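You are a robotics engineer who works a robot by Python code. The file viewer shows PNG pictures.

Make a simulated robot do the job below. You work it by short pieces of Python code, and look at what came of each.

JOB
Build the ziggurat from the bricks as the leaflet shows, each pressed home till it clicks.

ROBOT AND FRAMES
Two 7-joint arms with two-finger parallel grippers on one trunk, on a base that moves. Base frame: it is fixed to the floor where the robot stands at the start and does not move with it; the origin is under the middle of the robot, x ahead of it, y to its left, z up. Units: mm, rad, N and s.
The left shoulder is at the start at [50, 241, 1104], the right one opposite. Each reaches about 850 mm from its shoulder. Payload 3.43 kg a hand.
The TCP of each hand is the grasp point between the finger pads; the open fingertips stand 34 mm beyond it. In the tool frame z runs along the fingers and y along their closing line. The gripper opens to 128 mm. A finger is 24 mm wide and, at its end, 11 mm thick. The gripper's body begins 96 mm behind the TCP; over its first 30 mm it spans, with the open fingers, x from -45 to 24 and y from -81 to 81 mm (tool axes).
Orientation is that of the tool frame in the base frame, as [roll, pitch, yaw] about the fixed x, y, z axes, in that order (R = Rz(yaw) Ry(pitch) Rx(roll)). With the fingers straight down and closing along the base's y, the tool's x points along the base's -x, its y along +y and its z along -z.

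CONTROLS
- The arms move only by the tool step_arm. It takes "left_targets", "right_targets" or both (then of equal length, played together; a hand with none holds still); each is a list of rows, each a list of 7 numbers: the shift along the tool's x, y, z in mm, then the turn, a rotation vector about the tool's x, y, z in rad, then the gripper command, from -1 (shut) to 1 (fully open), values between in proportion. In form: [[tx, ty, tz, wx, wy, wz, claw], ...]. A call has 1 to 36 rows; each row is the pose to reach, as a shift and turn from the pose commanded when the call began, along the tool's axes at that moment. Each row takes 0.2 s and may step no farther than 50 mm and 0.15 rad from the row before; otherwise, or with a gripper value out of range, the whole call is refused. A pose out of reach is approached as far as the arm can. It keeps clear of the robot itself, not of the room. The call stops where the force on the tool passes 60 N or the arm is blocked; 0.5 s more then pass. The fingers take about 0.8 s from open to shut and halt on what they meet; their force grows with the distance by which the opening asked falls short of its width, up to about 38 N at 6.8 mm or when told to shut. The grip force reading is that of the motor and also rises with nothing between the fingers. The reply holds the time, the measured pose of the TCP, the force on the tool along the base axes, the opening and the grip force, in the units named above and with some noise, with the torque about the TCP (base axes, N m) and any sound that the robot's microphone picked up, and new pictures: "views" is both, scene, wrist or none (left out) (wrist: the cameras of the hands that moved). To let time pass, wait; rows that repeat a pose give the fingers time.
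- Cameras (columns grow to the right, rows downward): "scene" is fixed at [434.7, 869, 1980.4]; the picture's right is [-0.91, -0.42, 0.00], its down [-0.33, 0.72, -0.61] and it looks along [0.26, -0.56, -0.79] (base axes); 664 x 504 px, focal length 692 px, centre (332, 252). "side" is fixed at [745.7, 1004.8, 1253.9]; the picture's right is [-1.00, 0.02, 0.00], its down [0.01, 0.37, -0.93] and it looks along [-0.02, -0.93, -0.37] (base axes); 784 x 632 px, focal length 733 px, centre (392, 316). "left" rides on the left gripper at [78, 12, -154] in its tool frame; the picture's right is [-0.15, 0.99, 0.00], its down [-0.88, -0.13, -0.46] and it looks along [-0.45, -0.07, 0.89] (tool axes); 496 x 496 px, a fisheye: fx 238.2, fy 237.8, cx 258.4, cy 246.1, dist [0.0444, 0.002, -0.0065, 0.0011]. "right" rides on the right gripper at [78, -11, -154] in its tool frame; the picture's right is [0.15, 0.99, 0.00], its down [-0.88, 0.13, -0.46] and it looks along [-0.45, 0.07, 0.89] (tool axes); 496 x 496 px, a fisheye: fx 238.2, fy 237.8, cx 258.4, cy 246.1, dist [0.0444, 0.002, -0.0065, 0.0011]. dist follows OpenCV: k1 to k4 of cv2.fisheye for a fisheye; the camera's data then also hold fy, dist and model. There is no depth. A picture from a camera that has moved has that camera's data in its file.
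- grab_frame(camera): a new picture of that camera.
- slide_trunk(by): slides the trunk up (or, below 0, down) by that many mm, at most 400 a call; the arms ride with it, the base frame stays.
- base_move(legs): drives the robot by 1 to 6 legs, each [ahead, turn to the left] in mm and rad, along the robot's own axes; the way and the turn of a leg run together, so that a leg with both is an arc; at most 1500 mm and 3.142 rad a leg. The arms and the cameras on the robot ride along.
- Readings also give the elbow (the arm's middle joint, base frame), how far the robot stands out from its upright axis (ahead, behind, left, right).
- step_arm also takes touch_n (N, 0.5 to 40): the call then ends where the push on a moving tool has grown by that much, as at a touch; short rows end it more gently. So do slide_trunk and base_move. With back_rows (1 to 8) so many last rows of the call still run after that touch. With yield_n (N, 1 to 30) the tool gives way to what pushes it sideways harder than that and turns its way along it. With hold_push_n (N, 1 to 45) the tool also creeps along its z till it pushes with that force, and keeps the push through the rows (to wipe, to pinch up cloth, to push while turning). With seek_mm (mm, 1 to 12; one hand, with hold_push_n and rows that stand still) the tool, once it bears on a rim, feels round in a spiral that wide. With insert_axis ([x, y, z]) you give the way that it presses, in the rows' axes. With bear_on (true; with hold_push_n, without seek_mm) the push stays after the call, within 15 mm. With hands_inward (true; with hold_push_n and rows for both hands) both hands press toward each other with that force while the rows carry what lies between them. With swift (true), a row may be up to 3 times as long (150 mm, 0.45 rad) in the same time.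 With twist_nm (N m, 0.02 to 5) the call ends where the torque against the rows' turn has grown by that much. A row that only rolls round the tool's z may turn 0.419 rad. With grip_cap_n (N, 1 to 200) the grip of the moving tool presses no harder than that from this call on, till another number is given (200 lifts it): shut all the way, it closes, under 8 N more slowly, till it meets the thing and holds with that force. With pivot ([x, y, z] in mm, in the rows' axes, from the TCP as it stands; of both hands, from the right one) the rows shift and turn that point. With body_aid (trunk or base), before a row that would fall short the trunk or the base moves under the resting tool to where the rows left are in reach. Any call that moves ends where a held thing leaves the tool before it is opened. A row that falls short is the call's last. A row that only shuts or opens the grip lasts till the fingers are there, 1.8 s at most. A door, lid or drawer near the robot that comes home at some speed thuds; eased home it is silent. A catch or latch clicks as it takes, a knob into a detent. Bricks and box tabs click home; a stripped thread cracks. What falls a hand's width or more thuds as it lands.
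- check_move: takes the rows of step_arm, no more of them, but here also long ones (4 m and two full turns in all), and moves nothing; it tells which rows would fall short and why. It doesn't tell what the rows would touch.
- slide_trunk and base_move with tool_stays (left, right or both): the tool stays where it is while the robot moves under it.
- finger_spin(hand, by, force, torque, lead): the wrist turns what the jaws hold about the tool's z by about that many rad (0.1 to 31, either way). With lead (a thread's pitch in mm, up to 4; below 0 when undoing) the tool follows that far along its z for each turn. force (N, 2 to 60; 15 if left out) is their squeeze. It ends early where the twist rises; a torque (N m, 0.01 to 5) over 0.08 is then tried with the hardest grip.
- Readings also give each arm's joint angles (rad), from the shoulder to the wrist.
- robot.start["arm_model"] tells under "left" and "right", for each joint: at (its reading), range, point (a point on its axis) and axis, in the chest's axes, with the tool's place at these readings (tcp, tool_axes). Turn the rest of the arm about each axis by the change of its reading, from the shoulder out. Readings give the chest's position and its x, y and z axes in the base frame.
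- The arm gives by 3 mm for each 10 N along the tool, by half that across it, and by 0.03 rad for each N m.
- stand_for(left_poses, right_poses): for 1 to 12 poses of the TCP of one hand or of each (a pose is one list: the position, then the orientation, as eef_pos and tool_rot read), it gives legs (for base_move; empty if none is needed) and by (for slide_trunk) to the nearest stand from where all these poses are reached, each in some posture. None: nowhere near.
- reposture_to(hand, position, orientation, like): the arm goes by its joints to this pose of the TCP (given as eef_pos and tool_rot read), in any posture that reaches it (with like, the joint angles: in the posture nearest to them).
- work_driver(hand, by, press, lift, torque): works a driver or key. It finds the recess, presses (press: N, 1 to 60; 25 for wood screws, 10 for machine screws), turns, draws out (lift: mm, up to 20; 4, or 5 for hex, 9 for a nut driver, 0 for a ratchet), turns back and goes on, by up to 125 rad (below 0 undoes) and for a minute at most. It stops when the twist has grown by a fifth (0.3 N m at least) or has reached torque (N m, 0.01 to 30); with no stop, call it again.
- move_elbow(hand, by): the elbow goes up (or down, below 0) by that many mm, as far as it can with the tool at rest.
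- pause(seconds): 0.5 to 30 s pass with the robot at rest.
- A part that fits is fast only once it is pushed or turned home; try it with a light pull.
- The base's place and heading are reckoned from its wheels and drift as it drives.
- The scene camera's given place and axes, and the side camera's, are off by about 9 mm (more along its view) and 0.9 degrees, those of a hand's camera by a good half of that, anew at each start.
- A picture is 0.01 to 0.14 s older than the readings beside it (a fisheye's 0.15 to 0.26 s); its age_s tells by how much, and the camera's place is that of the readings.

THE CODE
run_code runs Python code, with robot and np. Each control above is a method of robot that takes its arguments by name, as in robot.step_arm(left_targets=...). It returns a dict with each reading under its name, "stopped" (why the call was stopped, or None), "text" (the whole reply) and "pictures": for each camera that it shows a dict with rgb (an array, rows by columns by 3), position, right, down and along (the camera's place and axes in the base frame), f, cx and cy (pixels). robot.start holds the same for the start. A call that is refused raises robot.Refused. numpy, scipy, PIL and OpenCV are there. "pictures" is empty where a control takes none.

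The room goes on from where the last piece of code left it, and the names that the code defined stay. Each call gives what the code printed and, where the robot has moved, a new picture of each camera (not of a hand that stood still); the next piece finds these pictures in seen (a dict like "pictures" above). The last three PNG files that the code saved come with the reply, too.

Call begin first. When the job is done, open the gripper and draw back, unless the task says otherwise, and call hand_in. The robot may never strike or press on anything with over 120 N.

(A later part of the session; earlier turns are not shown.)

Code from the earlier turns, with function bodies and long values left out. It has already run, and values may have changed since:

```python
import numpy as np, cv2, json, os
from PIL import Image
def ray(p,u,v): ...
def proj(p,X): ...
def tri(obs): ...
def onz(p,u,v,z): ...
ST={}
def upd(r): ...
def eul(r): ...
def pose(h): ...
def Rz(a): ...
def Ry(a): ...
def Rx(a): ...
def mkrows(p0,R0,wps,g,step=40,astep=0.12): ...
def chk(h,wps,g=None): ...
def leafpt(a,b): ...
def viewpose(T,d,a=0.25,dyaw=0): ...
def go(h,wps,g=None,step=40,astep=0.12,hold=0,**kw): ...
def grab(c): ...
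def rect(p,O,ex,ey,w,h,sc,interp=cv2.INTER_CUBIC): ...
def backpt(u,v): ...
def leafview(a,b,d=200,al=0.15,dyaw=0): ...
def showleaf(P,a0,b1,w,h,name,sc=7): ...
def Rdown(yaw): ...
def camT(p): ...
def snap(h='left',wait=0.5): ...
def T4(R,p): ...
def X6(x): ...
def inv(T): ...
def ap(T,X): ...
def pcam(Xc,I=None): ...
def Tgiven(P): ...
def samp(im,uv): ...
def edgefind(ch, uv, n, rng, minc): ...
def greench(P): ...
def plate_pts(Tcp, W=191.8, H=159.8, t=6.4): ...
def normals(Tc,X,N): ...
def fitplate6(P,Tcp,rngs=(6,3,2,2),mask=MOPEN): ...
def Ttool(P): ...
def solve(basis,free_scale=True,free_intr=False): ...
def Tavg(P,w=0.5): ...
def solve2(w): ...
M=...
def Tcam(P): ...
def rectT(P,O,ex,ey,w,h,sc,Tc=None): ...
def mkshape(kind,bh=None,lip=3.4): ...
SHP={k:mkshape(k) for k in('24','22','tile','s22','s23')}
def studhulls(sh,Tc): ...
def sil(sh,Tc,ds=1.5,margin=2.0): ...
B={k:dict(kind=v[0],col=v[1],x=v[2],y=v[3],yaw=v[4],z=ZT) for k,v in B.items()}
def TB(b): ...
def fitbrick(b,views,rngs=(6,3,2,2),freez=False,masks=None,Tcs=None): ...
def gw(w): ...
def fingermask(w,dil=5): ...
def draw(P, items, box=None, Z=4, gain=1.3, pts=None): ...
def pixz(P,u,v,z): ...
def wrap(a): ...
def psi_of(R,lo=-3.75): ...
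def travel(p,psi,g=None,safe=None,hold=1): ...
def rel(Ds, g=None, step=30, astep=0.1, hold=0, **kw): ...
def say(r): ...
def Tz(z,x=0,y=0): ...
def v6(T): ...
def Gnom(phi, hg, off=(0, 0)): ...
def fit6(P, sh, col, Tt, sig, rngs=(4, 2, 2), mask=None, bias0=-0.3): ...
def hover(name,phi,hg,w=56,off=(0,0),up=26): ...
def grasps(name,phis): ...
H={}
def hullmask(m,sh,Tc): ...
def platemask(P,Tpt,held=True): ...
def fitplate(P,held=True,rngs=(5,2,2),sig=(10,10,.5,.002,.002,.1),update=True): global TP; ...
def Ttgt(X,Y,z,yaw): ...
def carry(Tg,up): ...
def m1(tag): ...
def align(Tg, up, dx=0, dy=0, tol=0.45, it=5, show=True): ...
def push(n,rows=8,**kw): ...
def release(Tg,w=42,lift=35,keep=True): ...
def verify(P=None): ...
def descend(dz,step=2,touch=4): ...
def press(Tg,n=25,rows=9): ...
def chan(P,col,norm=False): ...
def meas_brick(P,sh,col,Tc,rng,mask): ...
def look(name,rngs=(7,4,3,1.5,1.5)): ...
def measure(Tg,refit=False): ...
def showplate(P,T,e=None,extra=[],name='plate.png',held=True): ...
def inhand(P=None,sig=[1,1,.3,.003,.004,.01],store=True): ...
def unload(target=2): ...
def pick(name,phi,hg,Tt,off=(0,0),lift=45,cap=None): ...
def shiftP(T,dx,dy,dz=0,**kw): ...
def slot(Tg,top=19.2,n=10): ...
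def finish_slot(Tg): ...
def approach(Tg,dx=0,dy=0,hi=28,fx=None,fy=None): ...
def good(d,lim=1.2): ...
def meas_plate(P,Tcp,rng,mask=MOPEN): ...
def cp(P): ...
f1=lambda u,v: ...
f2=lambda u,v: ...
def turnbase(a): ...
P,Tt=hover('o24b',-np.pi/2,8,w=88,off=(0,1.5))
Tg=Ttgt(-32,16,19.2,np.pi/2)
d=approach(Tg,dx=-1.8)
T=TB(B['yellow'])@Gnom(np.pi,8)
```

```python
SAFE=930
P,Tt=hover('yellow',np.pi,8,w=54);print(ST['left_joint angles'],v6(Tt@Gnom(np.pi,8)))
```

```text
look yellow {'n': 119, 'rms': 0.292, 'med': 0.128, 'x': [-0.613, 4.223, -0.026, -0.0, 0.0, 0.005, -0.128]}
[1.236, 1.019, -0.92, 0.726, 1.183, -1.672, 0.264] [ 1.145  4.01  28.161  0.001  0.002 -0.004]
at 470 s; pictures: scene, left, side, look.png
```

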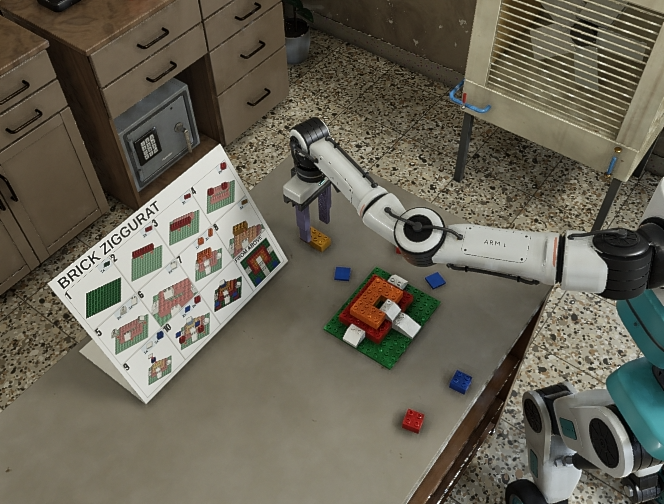

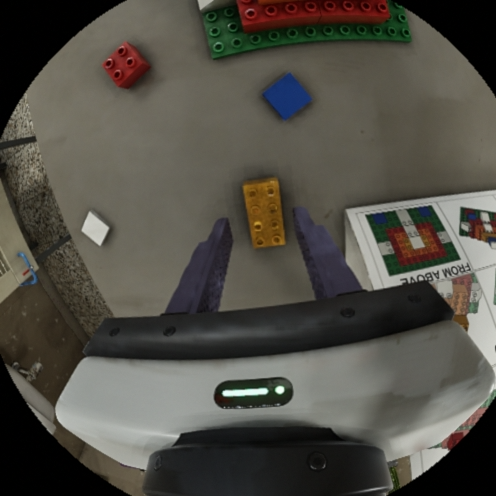

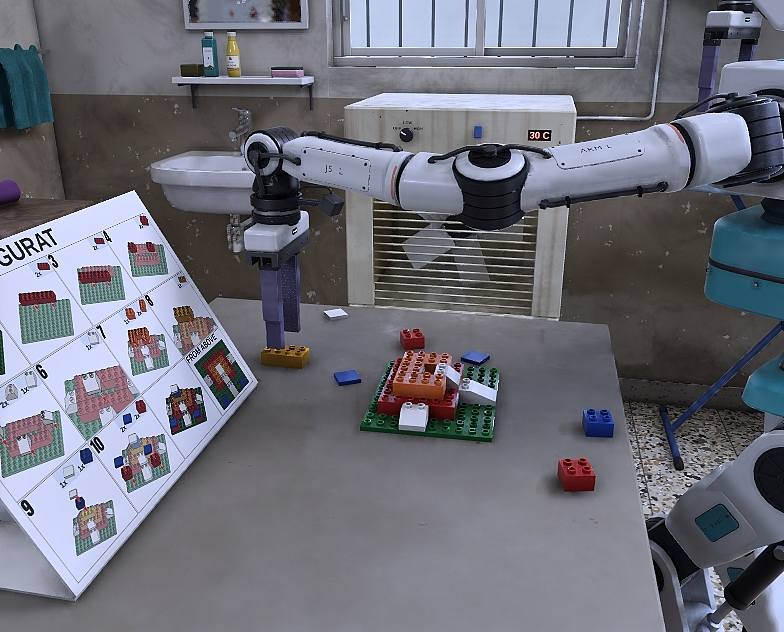

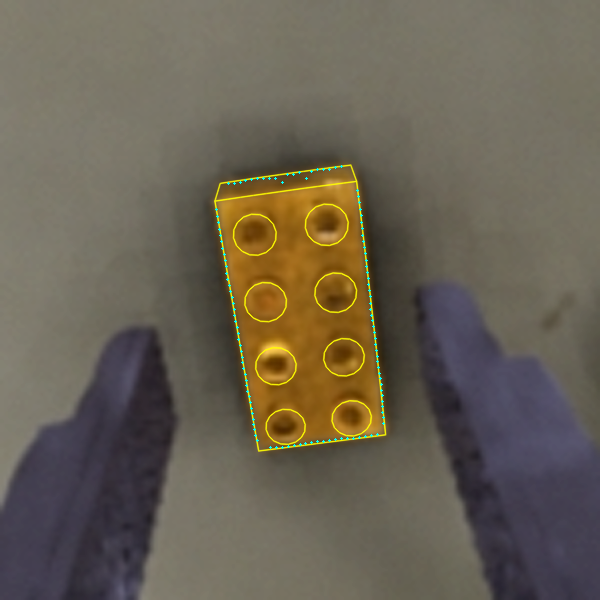

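```python
P=pick('yellow',np.pi,8,Tt)
travel([820,40,SAFE],-0.23)
Tg=Ttgt(0,16,38.4,np.pi)
d=approach(Tg,hi=14)
if good(d,.9):
    ok=press(Tg)
    if ok:
        release(Tg);verify()
```

```text
down 139 0.223 err [ 0.849  0.119 -0.817 -0.001  0.001 -0.006] F [-0.7, 0.8, 0.4]
grip 30.2 37.7 [0.2, 0.0, -0.3]
inhand 73 0.174 off [ 0.358  0.818 -0.941  0.     0.001 -0.013] w 30.2
 rel [-1.06 -0.94 12.43] [ 0.007 -0.004 -0.008] [56, 0, 57, 71] 0.21
 rel [ 0.63  0.63 13.46] [0.001 0.004 0.007] [56, 0, 57, 71] 0.21
 rel [ 0.56  0.18 13.45] [-0.005 -0.003 -0.001] [56, 0, 57, 71] 0.195
 rel [0.7  0.36 8.08] [-0.006 -0.    -0.002] [56, 0, 55, 71] 0.214
 rel [-0.32 -0.13  7.04] [ 0.007 -0.004 -0.   ] [57, 0, 56, 71] 0.22
 rel [-0.62  0.38  6.6 ] [ 0.004 -0.001  0.005] [57, 0, 56, 71] 0.238
 rel [-0.69  0.37  6.64] [0.004 0.    0.005] [57, 0, 56, 71] 0.236
   >> stopped in row 7 (left hand): the force on the tool changed by as much as was asked; the commanded pose now lies on the row's line, as far along as the tool got
 rel [0.22 0.01 3.43] [ 0.003  0.001 -0.002] [55, 0, 56, 71] 0.196
F [0.32, -0.26, -0.16] [0.02, -0.01, -0.05]
   >> heard: click
push [-1.8, 2.7, 23.4] [-1.59, 1.33, 19.31] [703.5, 131.8, 885.9] w 30.2
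 rel [0.24 0.1  0.26] [ 0.006  0.    -0.003] [56, 0, 56, 71] 0.267
CLICK True [-1.6, 1.5, 23.02]
  unloaded [-0.17, -0.03, 1.67]
open 42.4 [0.4, -0.3, 0.4]
plate {'n': [55, 13, 56, 67], 'rms': 0.198, 'x': [-1.457, -0.536, 0.793, 0.0, 0.0, -0.002, -0.119]} [685.937 136.676 805.4  ]
at 495 s; pictures: scene, left, side, hand.png, plate.png
```

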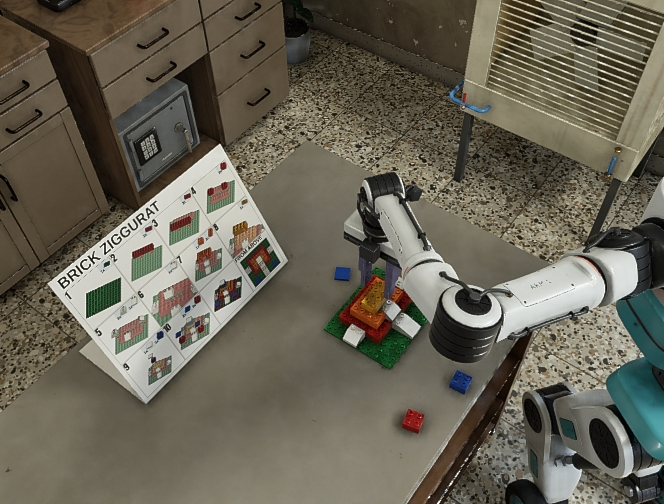

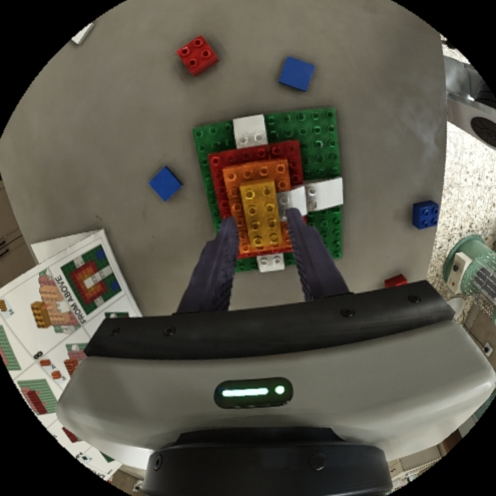

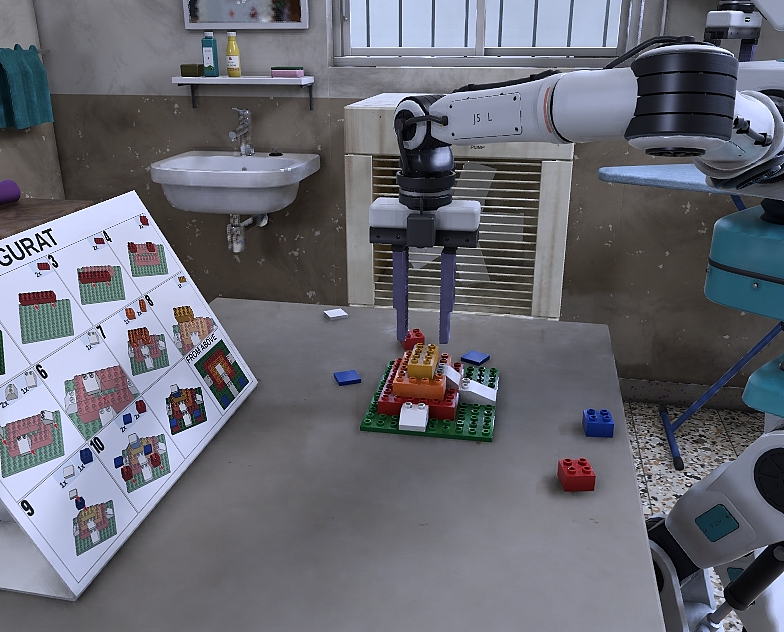

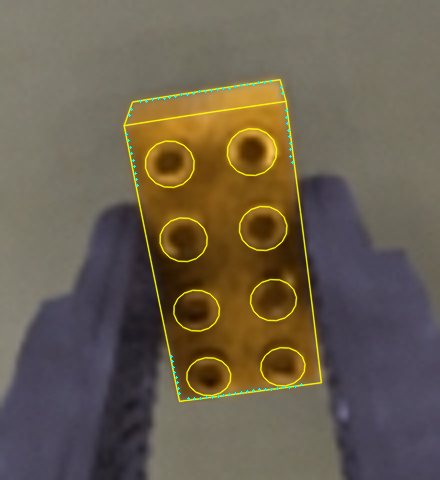

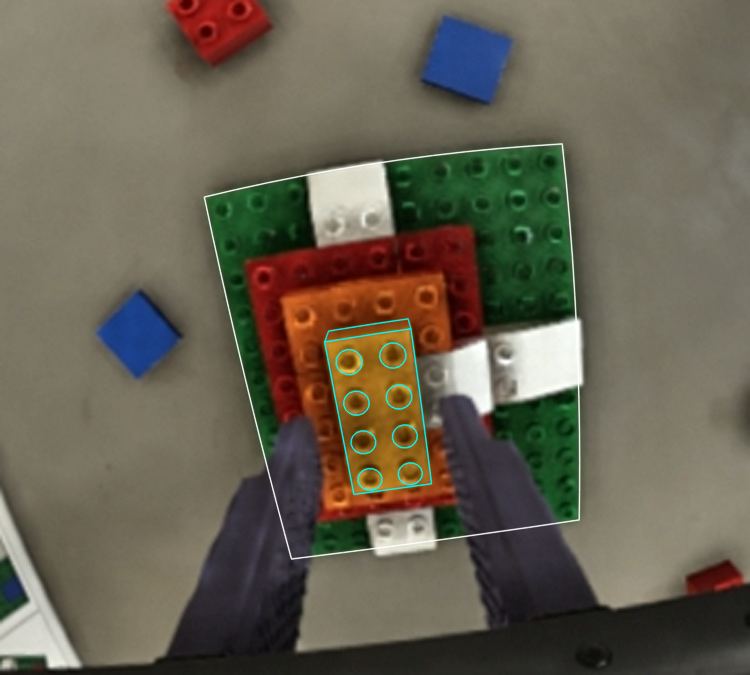

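```python
SAFE=945
turnbase(0.36)
P,Tt=hover('b22',np.pi,8);print(ST['left_joint angles'],v6(Tt@Gnom(np.pi,8)))
```

```text
[104.1, -20.1, -0.504] [107.6, -21.7, 1132.1] None
look b22 {'n': 81, 'rms': 0.259, 'med': 0.14, 'x': [1.129, -0.034, 0.017, -0.0, -0.0, 0.019, -0.203]}
[0.805, 1.991, -1.089, 2.489, 1.564, -1.203, 0.984] [-1.632 -1.208 26.619  0.    -0.003 -0.021]
at 503 s; pictures: scene, right, left, side, look.png
```

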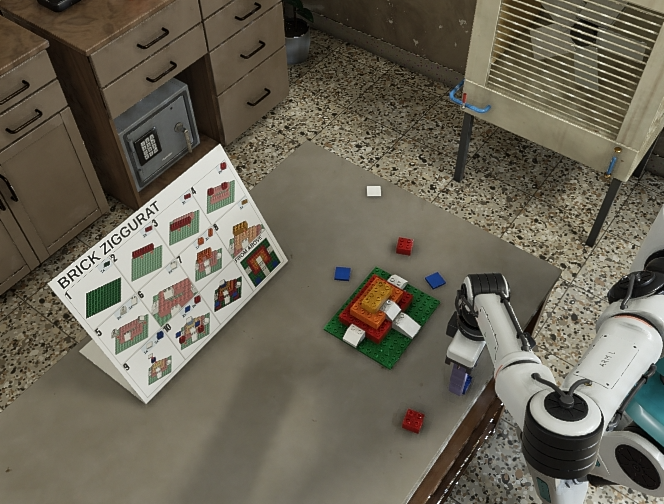

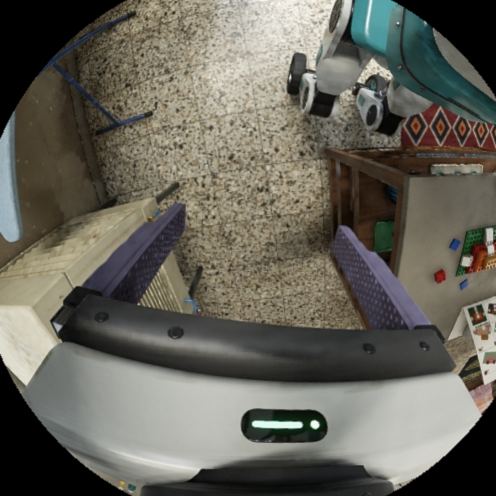

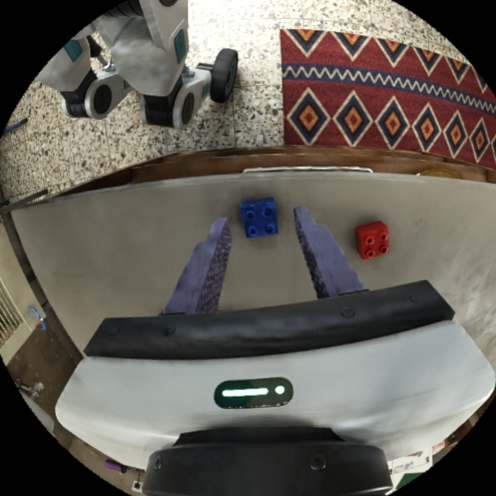

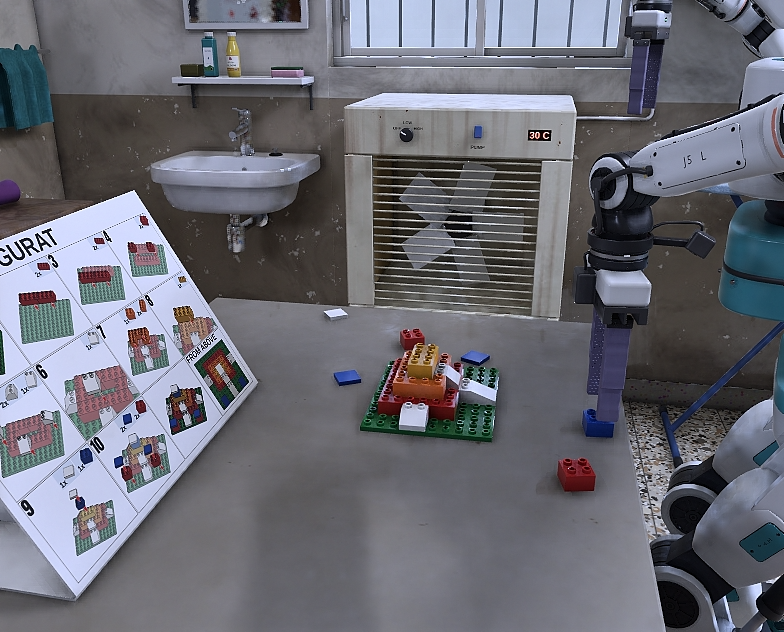

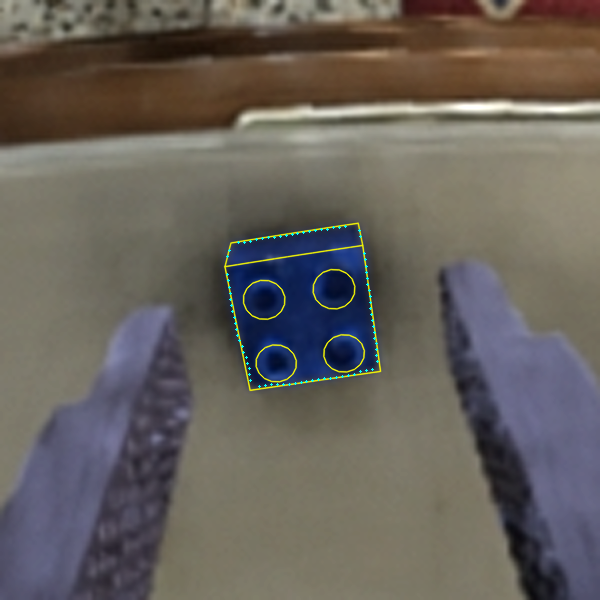

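```python
P=pick('b22',np.pi,8,Tt)
Tg=Ttgt(0,16,57.6,np.pi/2)
d=approach(Tg,hi=14)
if good(d,.9):
    ok=press(Tg)
    if ok:
        release(Tg);verify()
```

```text
down 94 0.189 err [ 2.94   0.804 -0.985  0.001 -0.004 -0.011] F [0.3, 0.0, 0.3]
grip 30.4 37.7 [-0.5, 0.0, -0.5]
inhand 47 0.132 off [ 0.809  0.799 -0.909  0.    -0.001 -0.013] w 30.4
 rel [-2.07 -1.62 14.07] [-0.001 -0.002  0.007] [53, 52, 12, 72] 0.185
 rel [ 0.37 -0.21 14.39] [-0.002  0.     0.005] [53, 54, 13, 72] 0.222
 rel [0.37 0.01 6.72] [-0.001  0.    -0.003] [53, 52, 20, 71] 0.246
   >> stopped in row 7 (left hand): the force on the tool changed by as much as was asked; the commanded pose now lies on the row's line, as far along as the tool got
 rel [-0.18 -0.39  3.06] [-0.001 -0.    -0.001] [54, 53, 30, 71] 0.245
F [0.19, 0.06, 0.0] [0.01, 0.01, 0.04]
   >> heard: click
push [-0.8, 2.4, 24.6] [-1.02, 1.57, 19.28] [703.7, 131.7, 905.6] w 30.4
 rel [-0.18 -0.38 -0.04] [ 0.004 -0.    -0.   ] [52, 52, 25, 72] 0.244
CLICK True [-1.44, 2.51, 25.88]
  unloaded [-0.65, 1.91, 3.09]
open 42.2 [-0.9, 0.7, 0.0]
plate {'n': [46, 53, 35, 71], 'rms': 0.215, 'x': [0.052, -0.234, 0.119, 0.001, 0.0, 0.001, -0.214]} [687.319 135.162 805.4  ]
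at 523 s; pictures: scene, left, side, hand.png, plate.png
```

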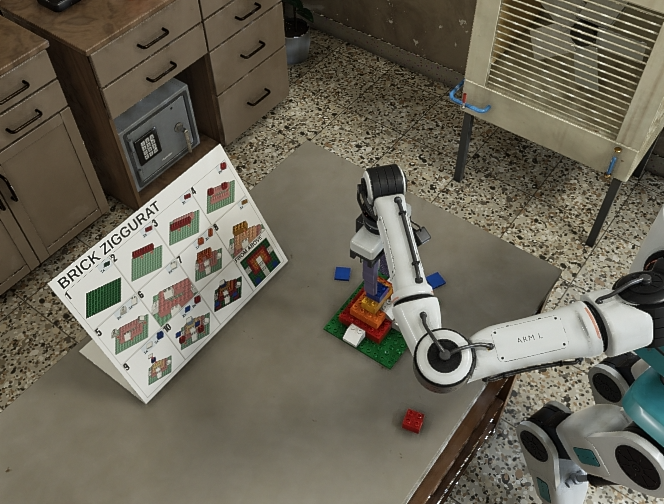

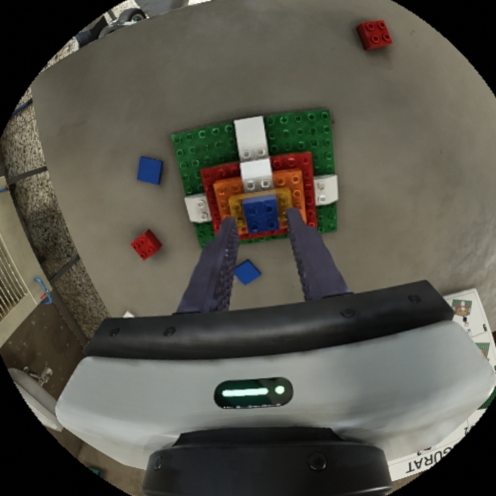

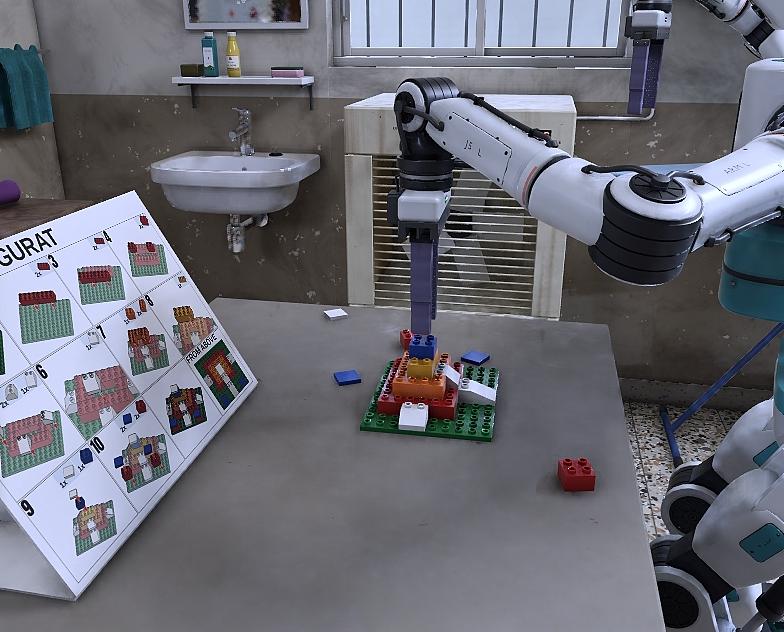

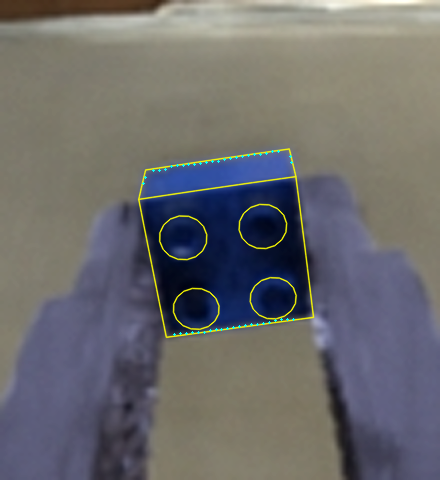

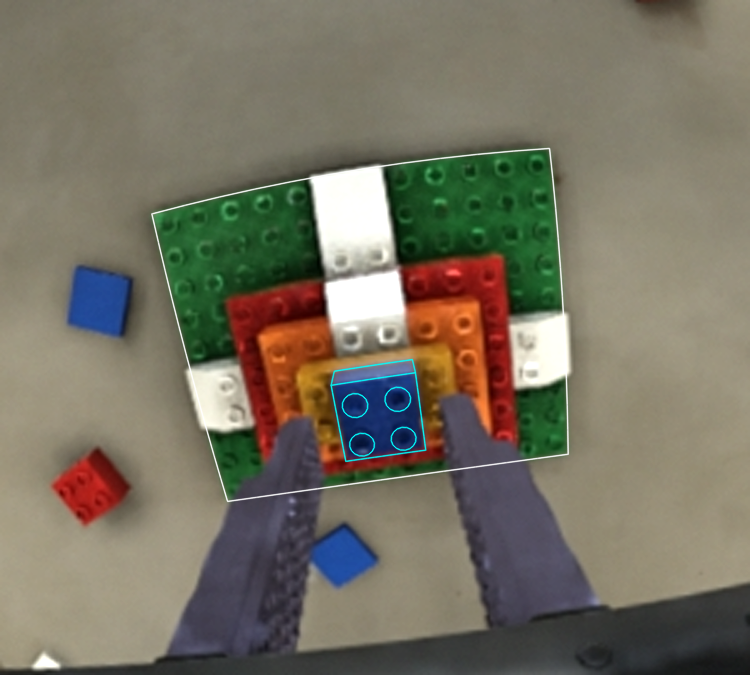

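```python
SAFE=965
turnbase(-0.52)
grasps('wtile',[0,np.pi/2,np.pi,-np.pi/2])
B['wtile']['y']+=5;B['wtile']['x']-=1
P,Tt=hover('wtile',np.pi,1,w=58);print(ST['left_joint angles'],v6(Tt@Gnom(np.pi,1)))
```

```text
[104.2, -21.1, -1.023] [107.1, -21.6, 1129.1] None
wtile 0 psi 2.05
wtile 1.57 psi -2.66
wtile 3.14 psi -1.09
wtile -1.57 psi 0.48
look wtile {'n': 78, 'rms': 0.449, 'med': 0.372, 'x': [-1.329, 0.455, 0.003, -0.0, 0.0, -0.018, -0.246]}
[1.223, 1.023, -1.038, 0.976, 1.293, -1.662, -0.178] [ 2.85   0.059 26.695 -0.001 -0.     0.017]
at 529 s; pictures: scene, right, left, side, look.png
```

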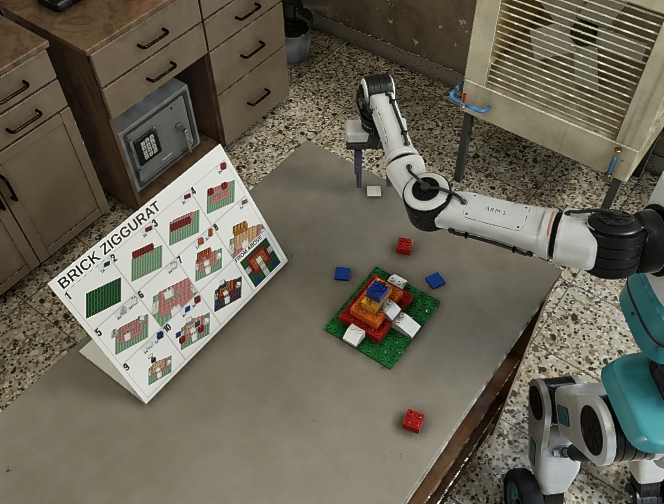

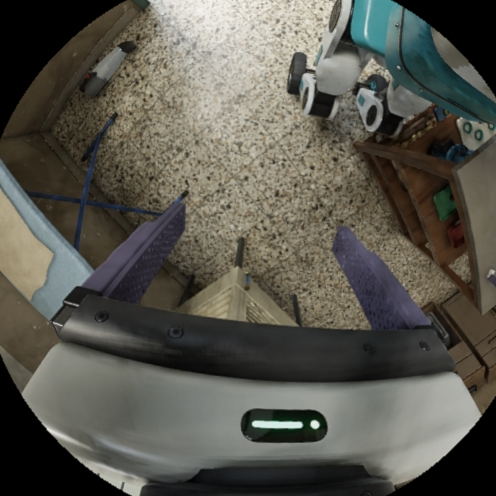

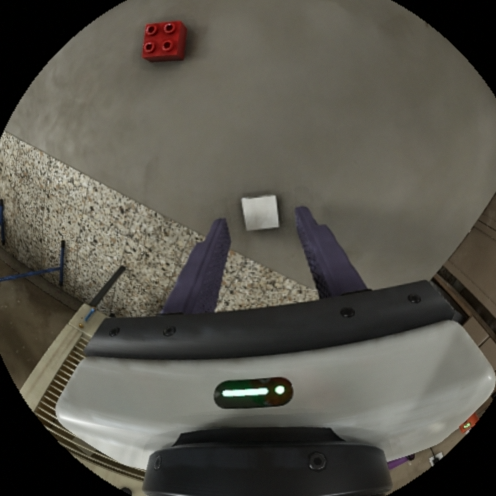

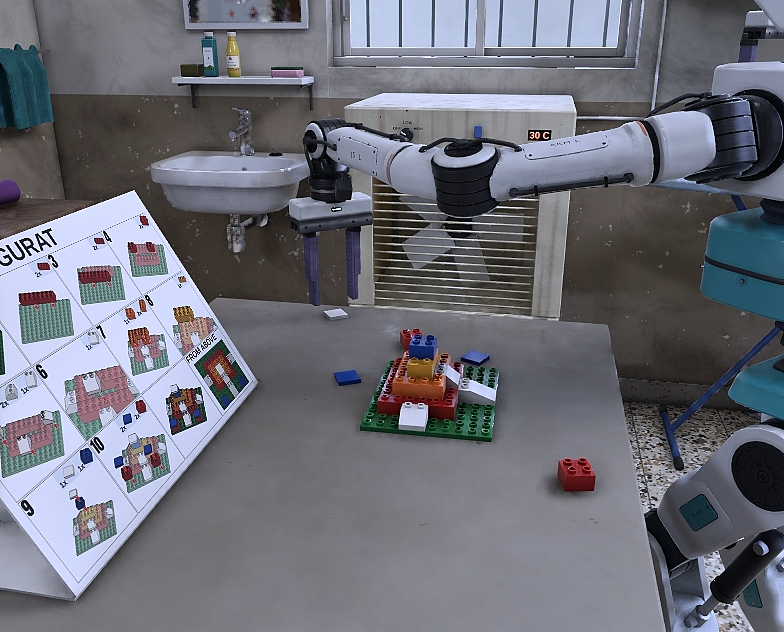

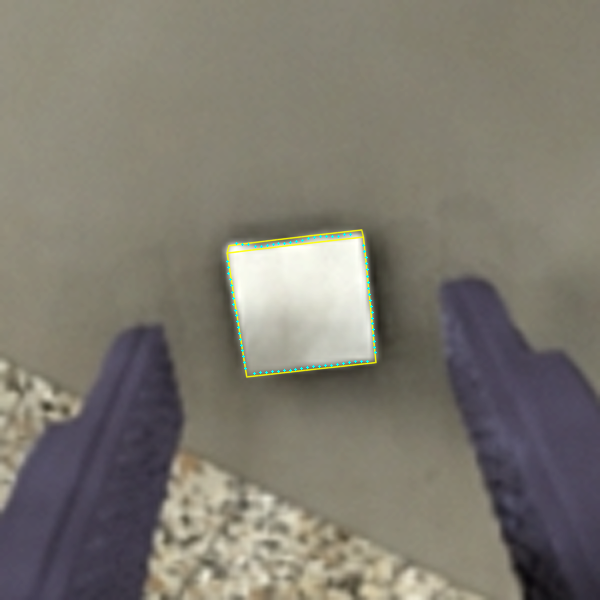

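```python
def picktile(name,phi,Tt,rise=.8):
    b=B[name];sh=SHP['tile'];G=Gnom(phi,rise);D=Tt@G@X6(np.array([0,-.7,0,0,0,.01]))
    rel([D@Tz(-14),D@Tz(-5)],step=10,hold=1)
    P=snap(wait=0);T1,info,e=fit6(P,sh,b['col'],inv(Tavg(P))@TB(b),[3,3,.4,.002,.002,.1]);a=v6(T1@G);print('near',info['n'],info['rms'],a)
    if abs(a[0])>1 or abs(a[1]-.7)>1: rel([Tz(0,a[0],a[1]-.7)],hold=1)
    r=rel([Tz(10)],step=1,touch_n=2.5);assert r['stopped']
    P=snap();z0=Tavg(P)[2,3];print('touch z',z0,ST['left_mean force'])
    rel([Tz(-rise)],hold=1)
    P=snap();T1,info,e=fit6(P,sh,b['col'],inv(Tavg(P))@TB(b),[3,3,.4,.002,.002,.1]);a=v6(T1@G);print('down',info['n'],info['rms'],a,Tavg(P)[2,3],ST['left_mean force'])
    r=rel([np.eye(4)],g=-1,hold=2);print('grip',ST['left_gripper_width'],ST['left_gripper_force'],ST['left_force'])
    c=np.array([a[0],.75,0,0,a[4],-.013])
    rel([Tz(-10),Tz(-40)],step=12,hold=1)
    H.update(name=name,T=X6(c)@inv(G),G=G,phi=phi,hg=rise,sh=sh,col=b['col'])
    along=abs(np.cos(phi))>.7
    P=inhand(sig=[1,.2,.3,.003,.004,.006] if along else [.2,1,.3,.004,.003,.006]);print(H['info'])
    Image.fromarray(np.hstack([draw(P,[],box=(225,185,70,70),Z=6,gain=1.2),draw(P,[(H['sh'],inv(M)@H['T'],(255,255,0))],box=(225,185,70,70),Z=6,gain=1.2)])).save('hand.png')
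    return P
P=picktile('wtile',np.pi,Tt)
```

```text
near 83 0.589 [-0.182 -0.051  4.03  -0.001  0.    -0.011]
   >> stopped in row 8 (left hand): the force on the tool changed by as much as was asked; the commanded pose now lies on the row's line, as far along as the tool got
touch z 834.9099808097753 [0.07, 0.09, -0.12]
down 87 0.587 [-0.177 -0.158 -0.207 -0.001  0.    -0.015] 834.8849286664628 [-0.01, -0.23, 0.02]
grip 30.8 38.6 [-0.4, -0.1, 0.4]
inhand 29 0.103 off [-0.598  0.754 -0.019 -0.    -0.    -0.013] w 30.8
{'n': 29, 'rms': 0.103, 'med': 0.089, 'x': [0.421, -0.0, 0.019, 0.0, -0.0, -0.0, -0.235]}
at 537 s; pictures: scene, left, side, hand.png
```

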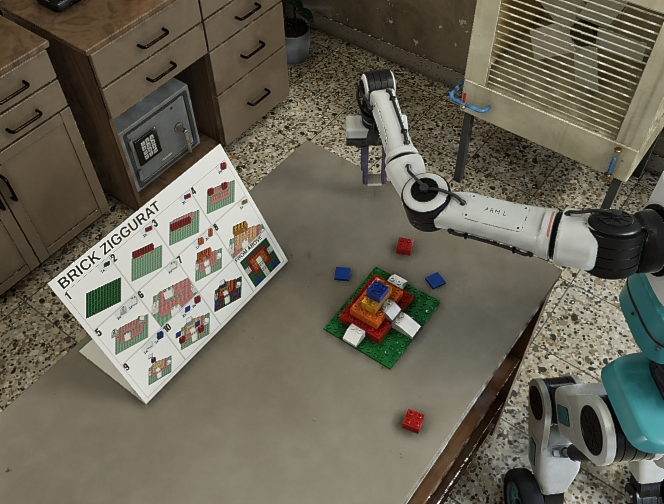

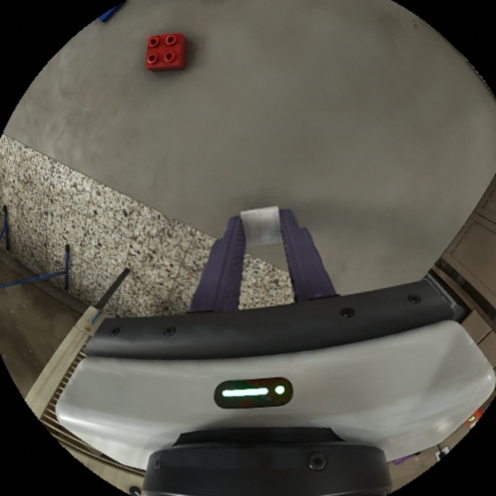

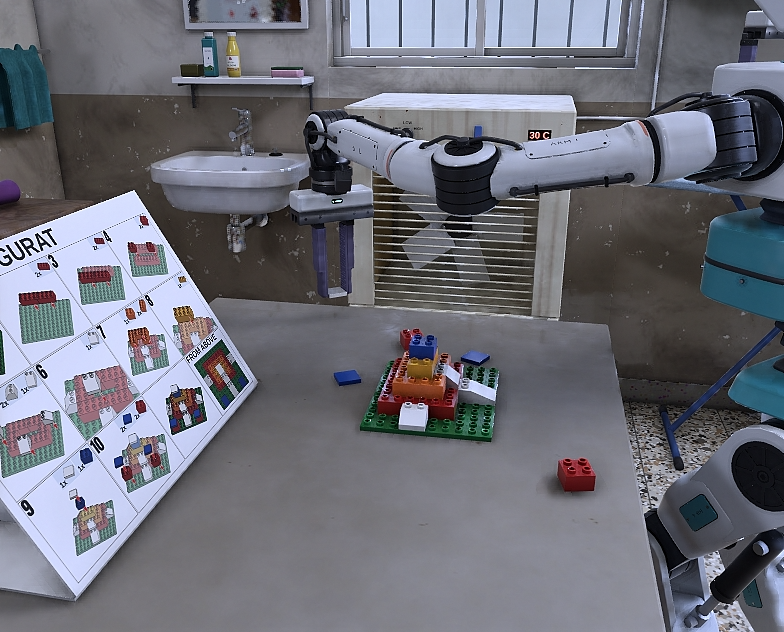

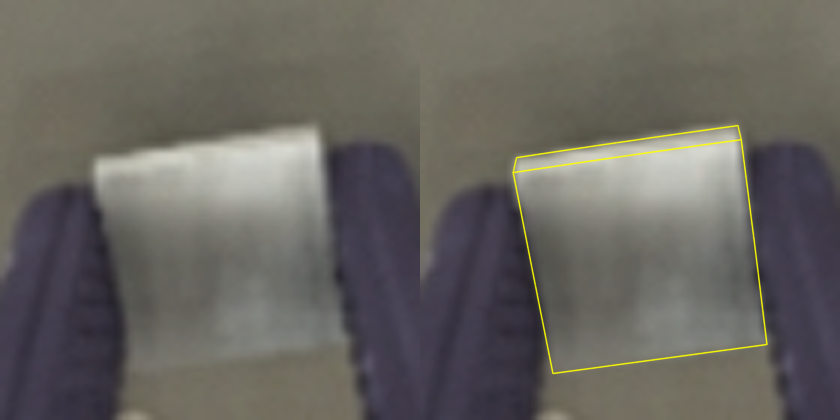

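```python
Tg=Ttgt(0,16,76.8,np.pi/2)
d=approach(Tg,hi=14)
if good(d,.9):
    ok=press(Tg,n=22)
    inhand(H['P'],store=False)
```

```text
rel [ 1.29  1.2  13.32] [-0.003  0.001 -0.01 ] [53, 54, 14, 71] 0.194
 rel [-0.22  0.33 14.69] [0.001 0.002 0.005] [52, 53, 13, 71] 0.196
 rel [0.08 0.33 7.22] [0.001 0.002 0.005] [53, 53, 13, 72] 0.194
   >> stopped in row 6 (left hand): the force on the tool changed by as much as was asked; the commanded pose now lies on the row's line, as far along as the tool got
 rel [1.06 0.01 3.84] [0.    0.002 0.004] [53, 53, 13, 71] 0.158
F [-0.07, -0.4, -0.08] [-0.01, 0.0, 0.0]
at 546 s; pictures: scene, left, side, plate.png
```

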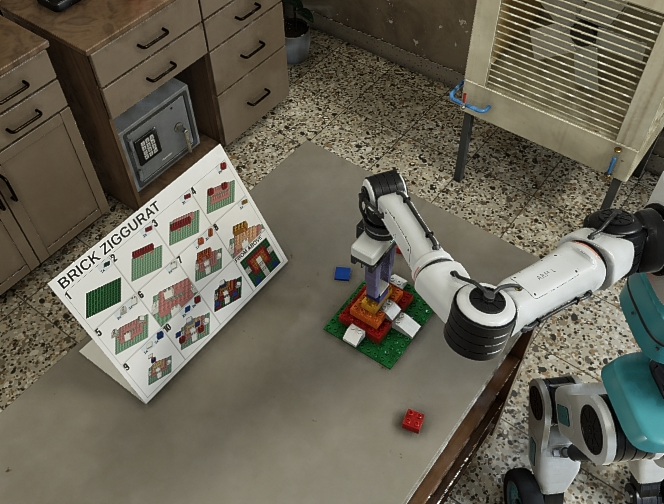

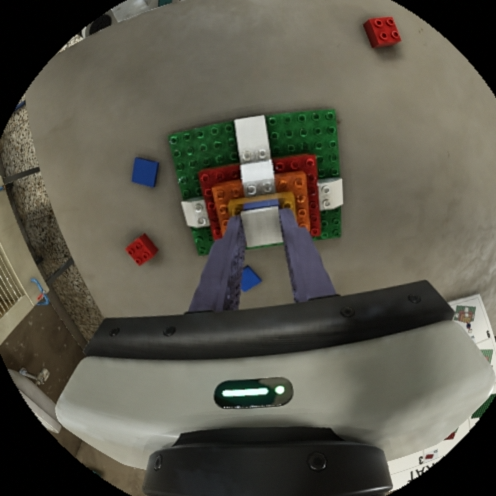

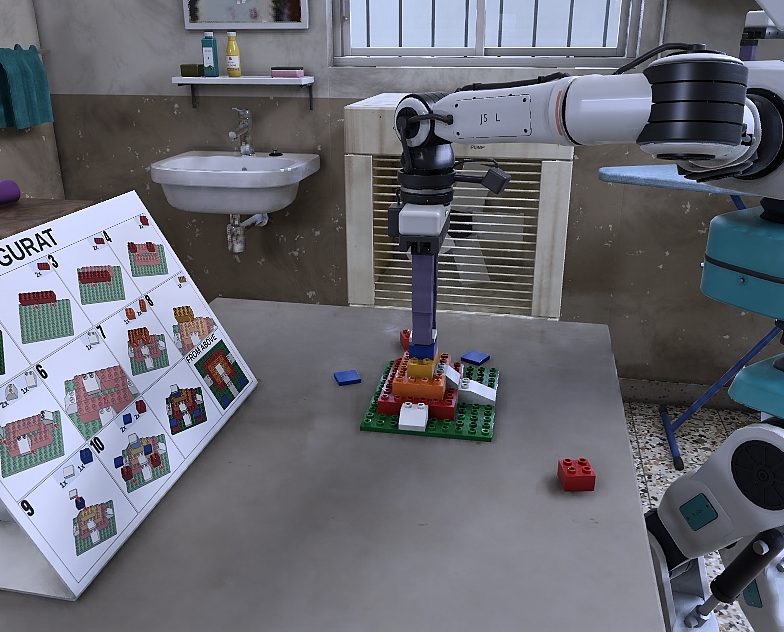

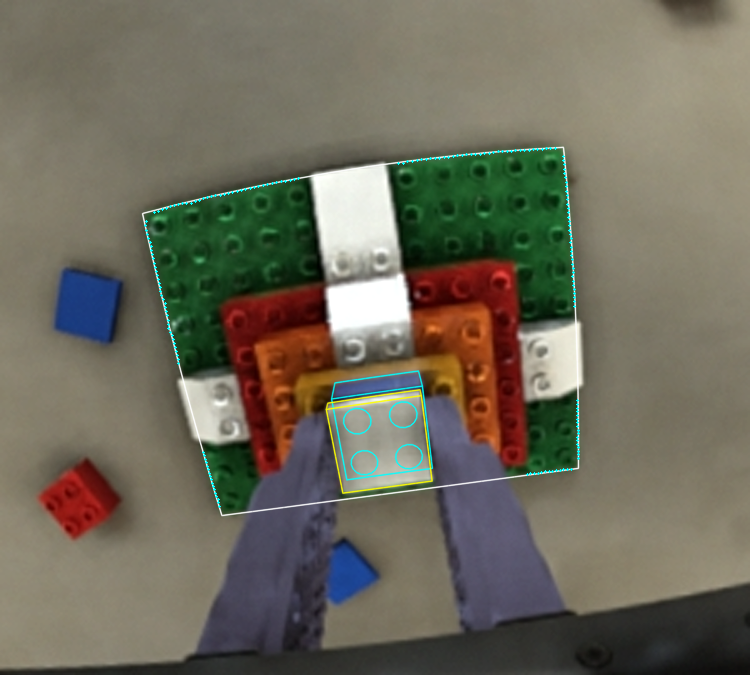

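```python
def retouch(Tg,lim=.6,n=5):
    T,d,w=measure(Tg)
    for i in range(n):
        if np.hypot(d[0],d[1])<lim: break
        shiftP(T,-d[0]*.6,-d[1]*.6,.8,hold=1);descend(4,step=.7,touch=3);T,d,w=measure(Tg)
    return d
d=retouch(Tg)
if good(d,.8):
    ok=press(Tg,n=22)
    inhand(H['P'],store=False)
```

```text
rel [1.03 0.05 3.8 ] [0.    0.002 0.004] [53, 53, 13, 71] 0.153
   >> stopped in row 6 (left hand): the force on the tool changed by as much as was asked; the commanded pose now lies on the row's line, as far along as the tool got
 rel [-0.25 -0.36  4.22] [0.002 0.002 0.002] [53, 53, 13, 71] 0.222
   >> heard: click
push [-0.9, 1.9, 21.4] [-1.02, 1.29, 17.05] [701.7, 133.7, 917.7] w 30.6
 rel [-0.1  -0.28  0.1 ] [0.005 0.001 0.003] [53, 53, 24, 72] 0.254
CLICK True [-1.39, 1.96, 22.74]
inhand 43 0.157 off [-0.591  0.757 -0.056  0.    -0.    -0.015] w 30.6
at 552 s; pictures: scene, left, side, hand.png
```

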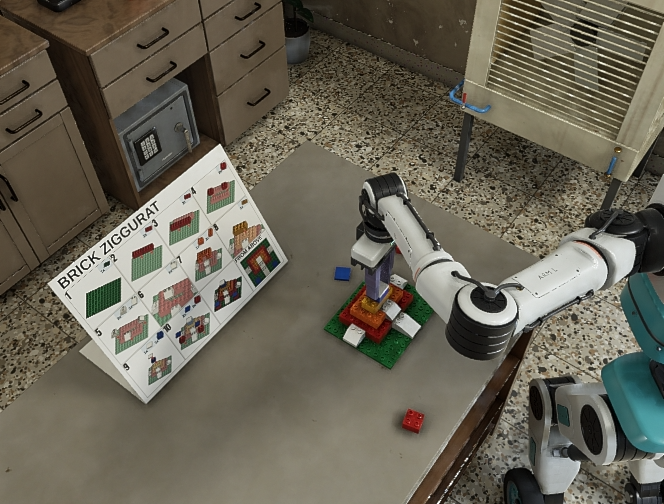

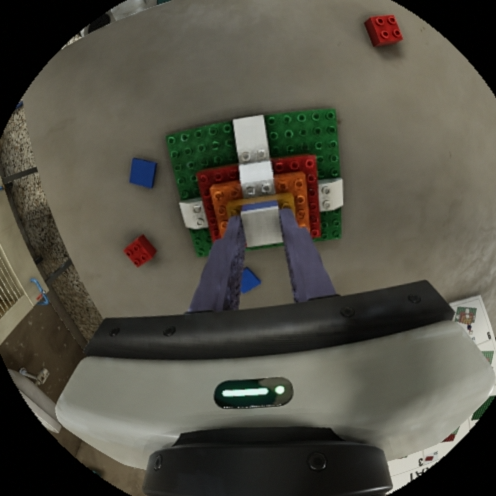

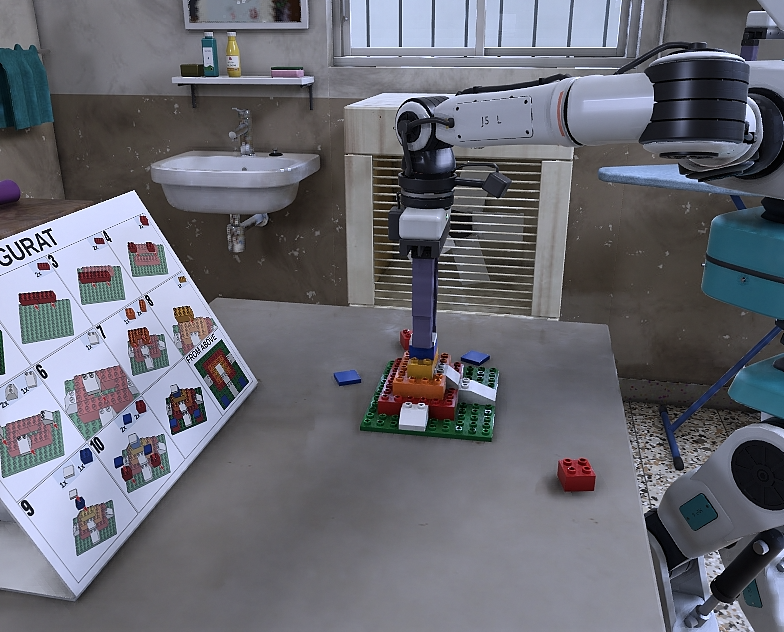

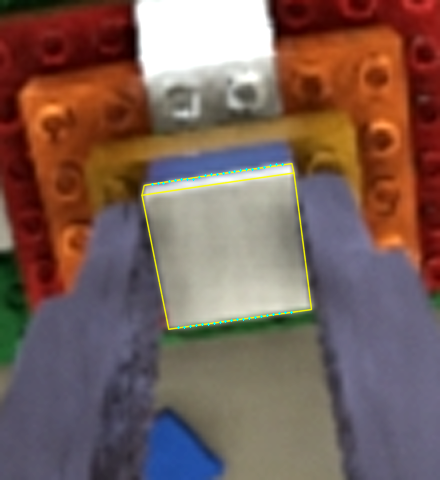

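```python
release(Tg,w=46);verify()
turnbase(0.47)
P,Tt=hover('r22d',-np.pi/2,8);print(ST['left_joint angles'],v6(Tt@Gnom(-np.pi/2,8)))
```

```text
unloaded [0.33, 0.1, 0.8]
open 45.8 [0.6, 0.2, 0.7]
plate {'n': [47, 53, 35, 72], 'rms': 0.23, 'x': [-1.011, 1.021, 0.586, 0.001, -0.0, 0.0, -0.117]} [688.054 137.265 805.4  ]
[110.1, -20.4, -0.563] [108.2, -22.1, 1126.9] None
look r22d {'n': 81, 'rms': 0.159, 'med': 0.094, 'x': [-0.19, -0.329, 0.009, 0.0, -0.0, -0.006, -0.217]}
[1.15, 2.196, -1.456, 2.178, 1.642, -1.241, 0.614] [-1.646  0.581 25.634 -0.002  0.003  0.01 ]
at 563 s; pictures: scene, right, left, side, plate.png, look.png
```

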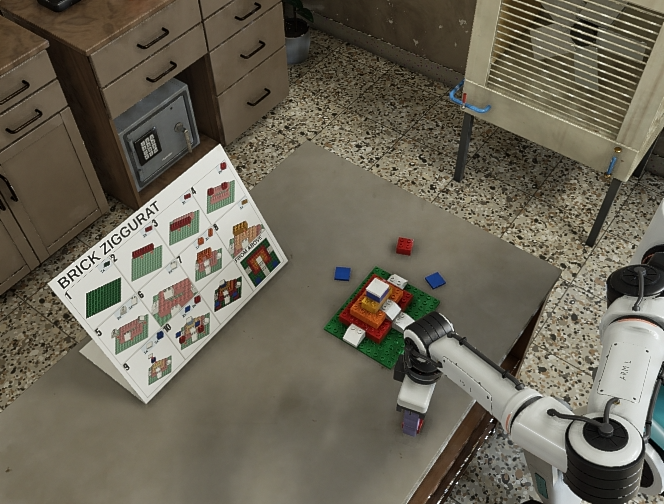

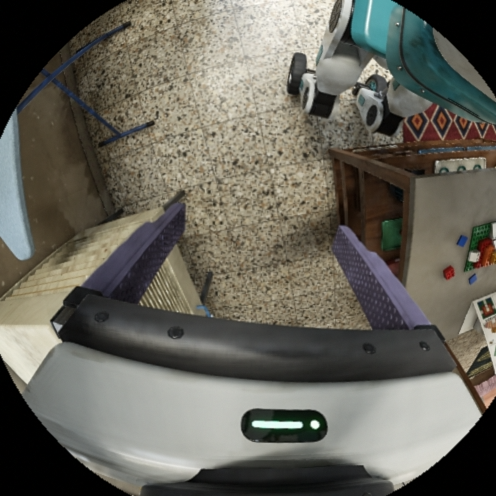

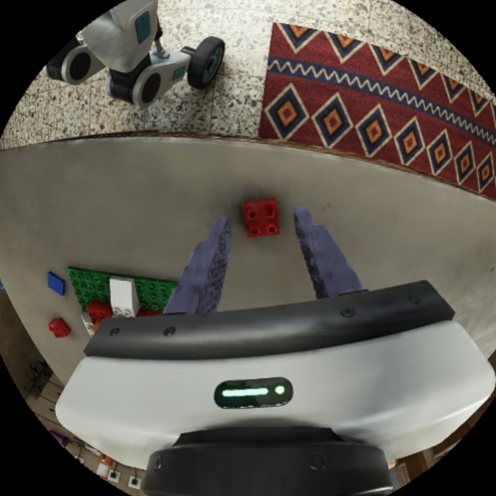

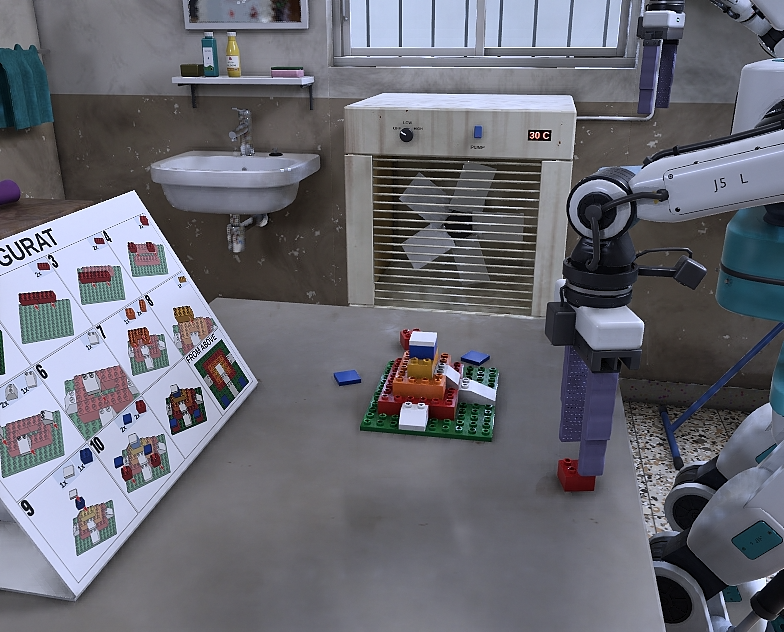

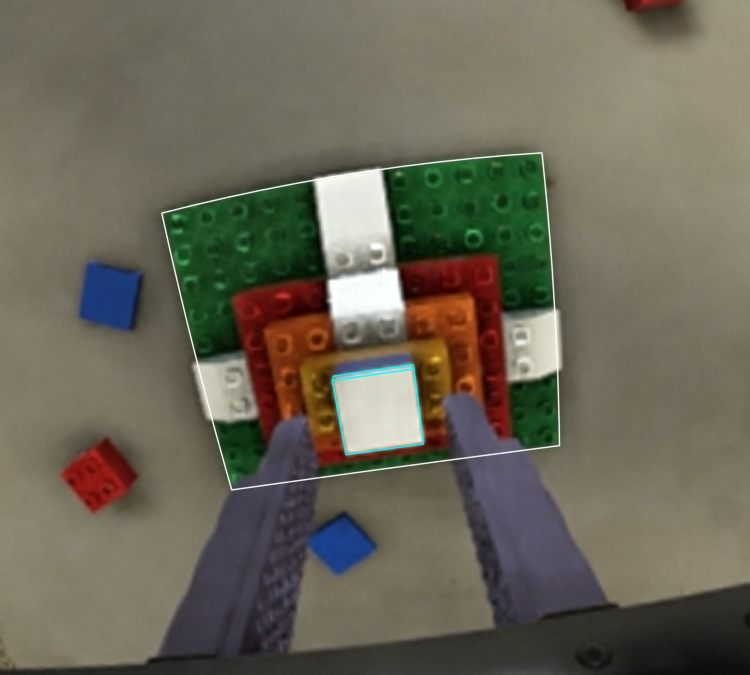

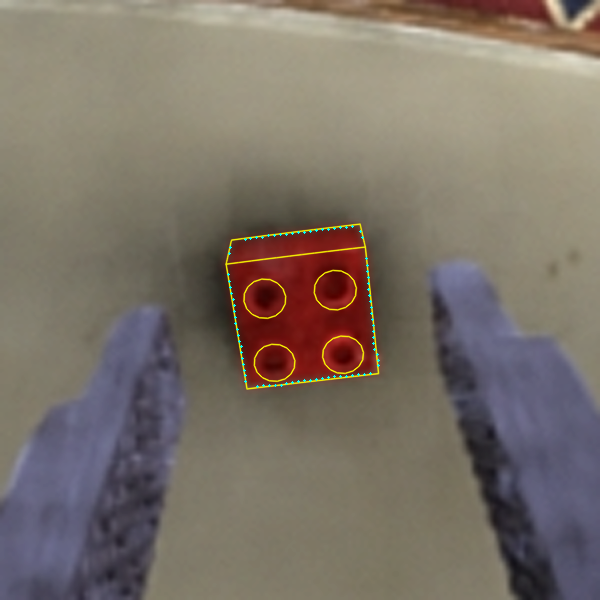

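```python
P=pick('r22d',-np.pi/2,8,Tt)
Tg=Ttgt(-64,-64,0,0)
d=approach(Tg,hi=14,fy=-.2)
if d is not False and not good(d,.9): d=retouch(Tg)
if good(d,.9):
    ok=press(Tg)
    if ok:
        release(Tg);verify()
        P,Tt=hover('r22a',-np.pi/2,8);print(v6(Tt@Gnom(-np.pi/2,8)))
```

```text
down 94 0.2 err [ 2.588  0.297 -1.727  0.002 -0.001 -0.01 ] F [-0.1, 0.1, 0.4]
grip 30.2 38.1 [-0.3, -0.7, 0.3]
inhand 47 0.144 off [ 1.092  0.765 -1.58   0.    -0.001 -0.014] w 30.2
 rel [-0.35 -1.49 14.33] [-0.003 -0.003  0.012] [0, 3, 0, 71] 0.207
 rel [ 0.16  0.25 14.16] [ 0.004  0.003 -0.007] [0, 5, 0, 72] 0.295
 rel [-0.08  0.3  14.16] [ 0.004  0.003 -0.007] [0, 4, 0, 72] 0.323
 rel [ 0.11 -0.    8.04] [ 0.005  0.002 -0.007] [0, 4, 0, 72] 0.374
 rel [-0.13  0.18  7.58] [-0.002 -0.002  0.001] [0, 4, 0, 71] 0.318
   >> stopped in row 4 (left hand): the force on the tool changed by as much as was asked; the commanded pose now lies on the row's line, as far along as the tool got
 rel [0.   0.4  5.86] [-0.002 -0.002  0.002] [0, 5, 0, 66] 0.354
F [0.1, -0.15, 0.22] [0.02, 0.02, 0.03]
 rel [-0.11  0.42  5.86] [-0.002 -0.001  0.002] [0, 4, 0, 69] 0.374
at 577 s; pictures: scene, left, side, hand.png, plate.png
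```

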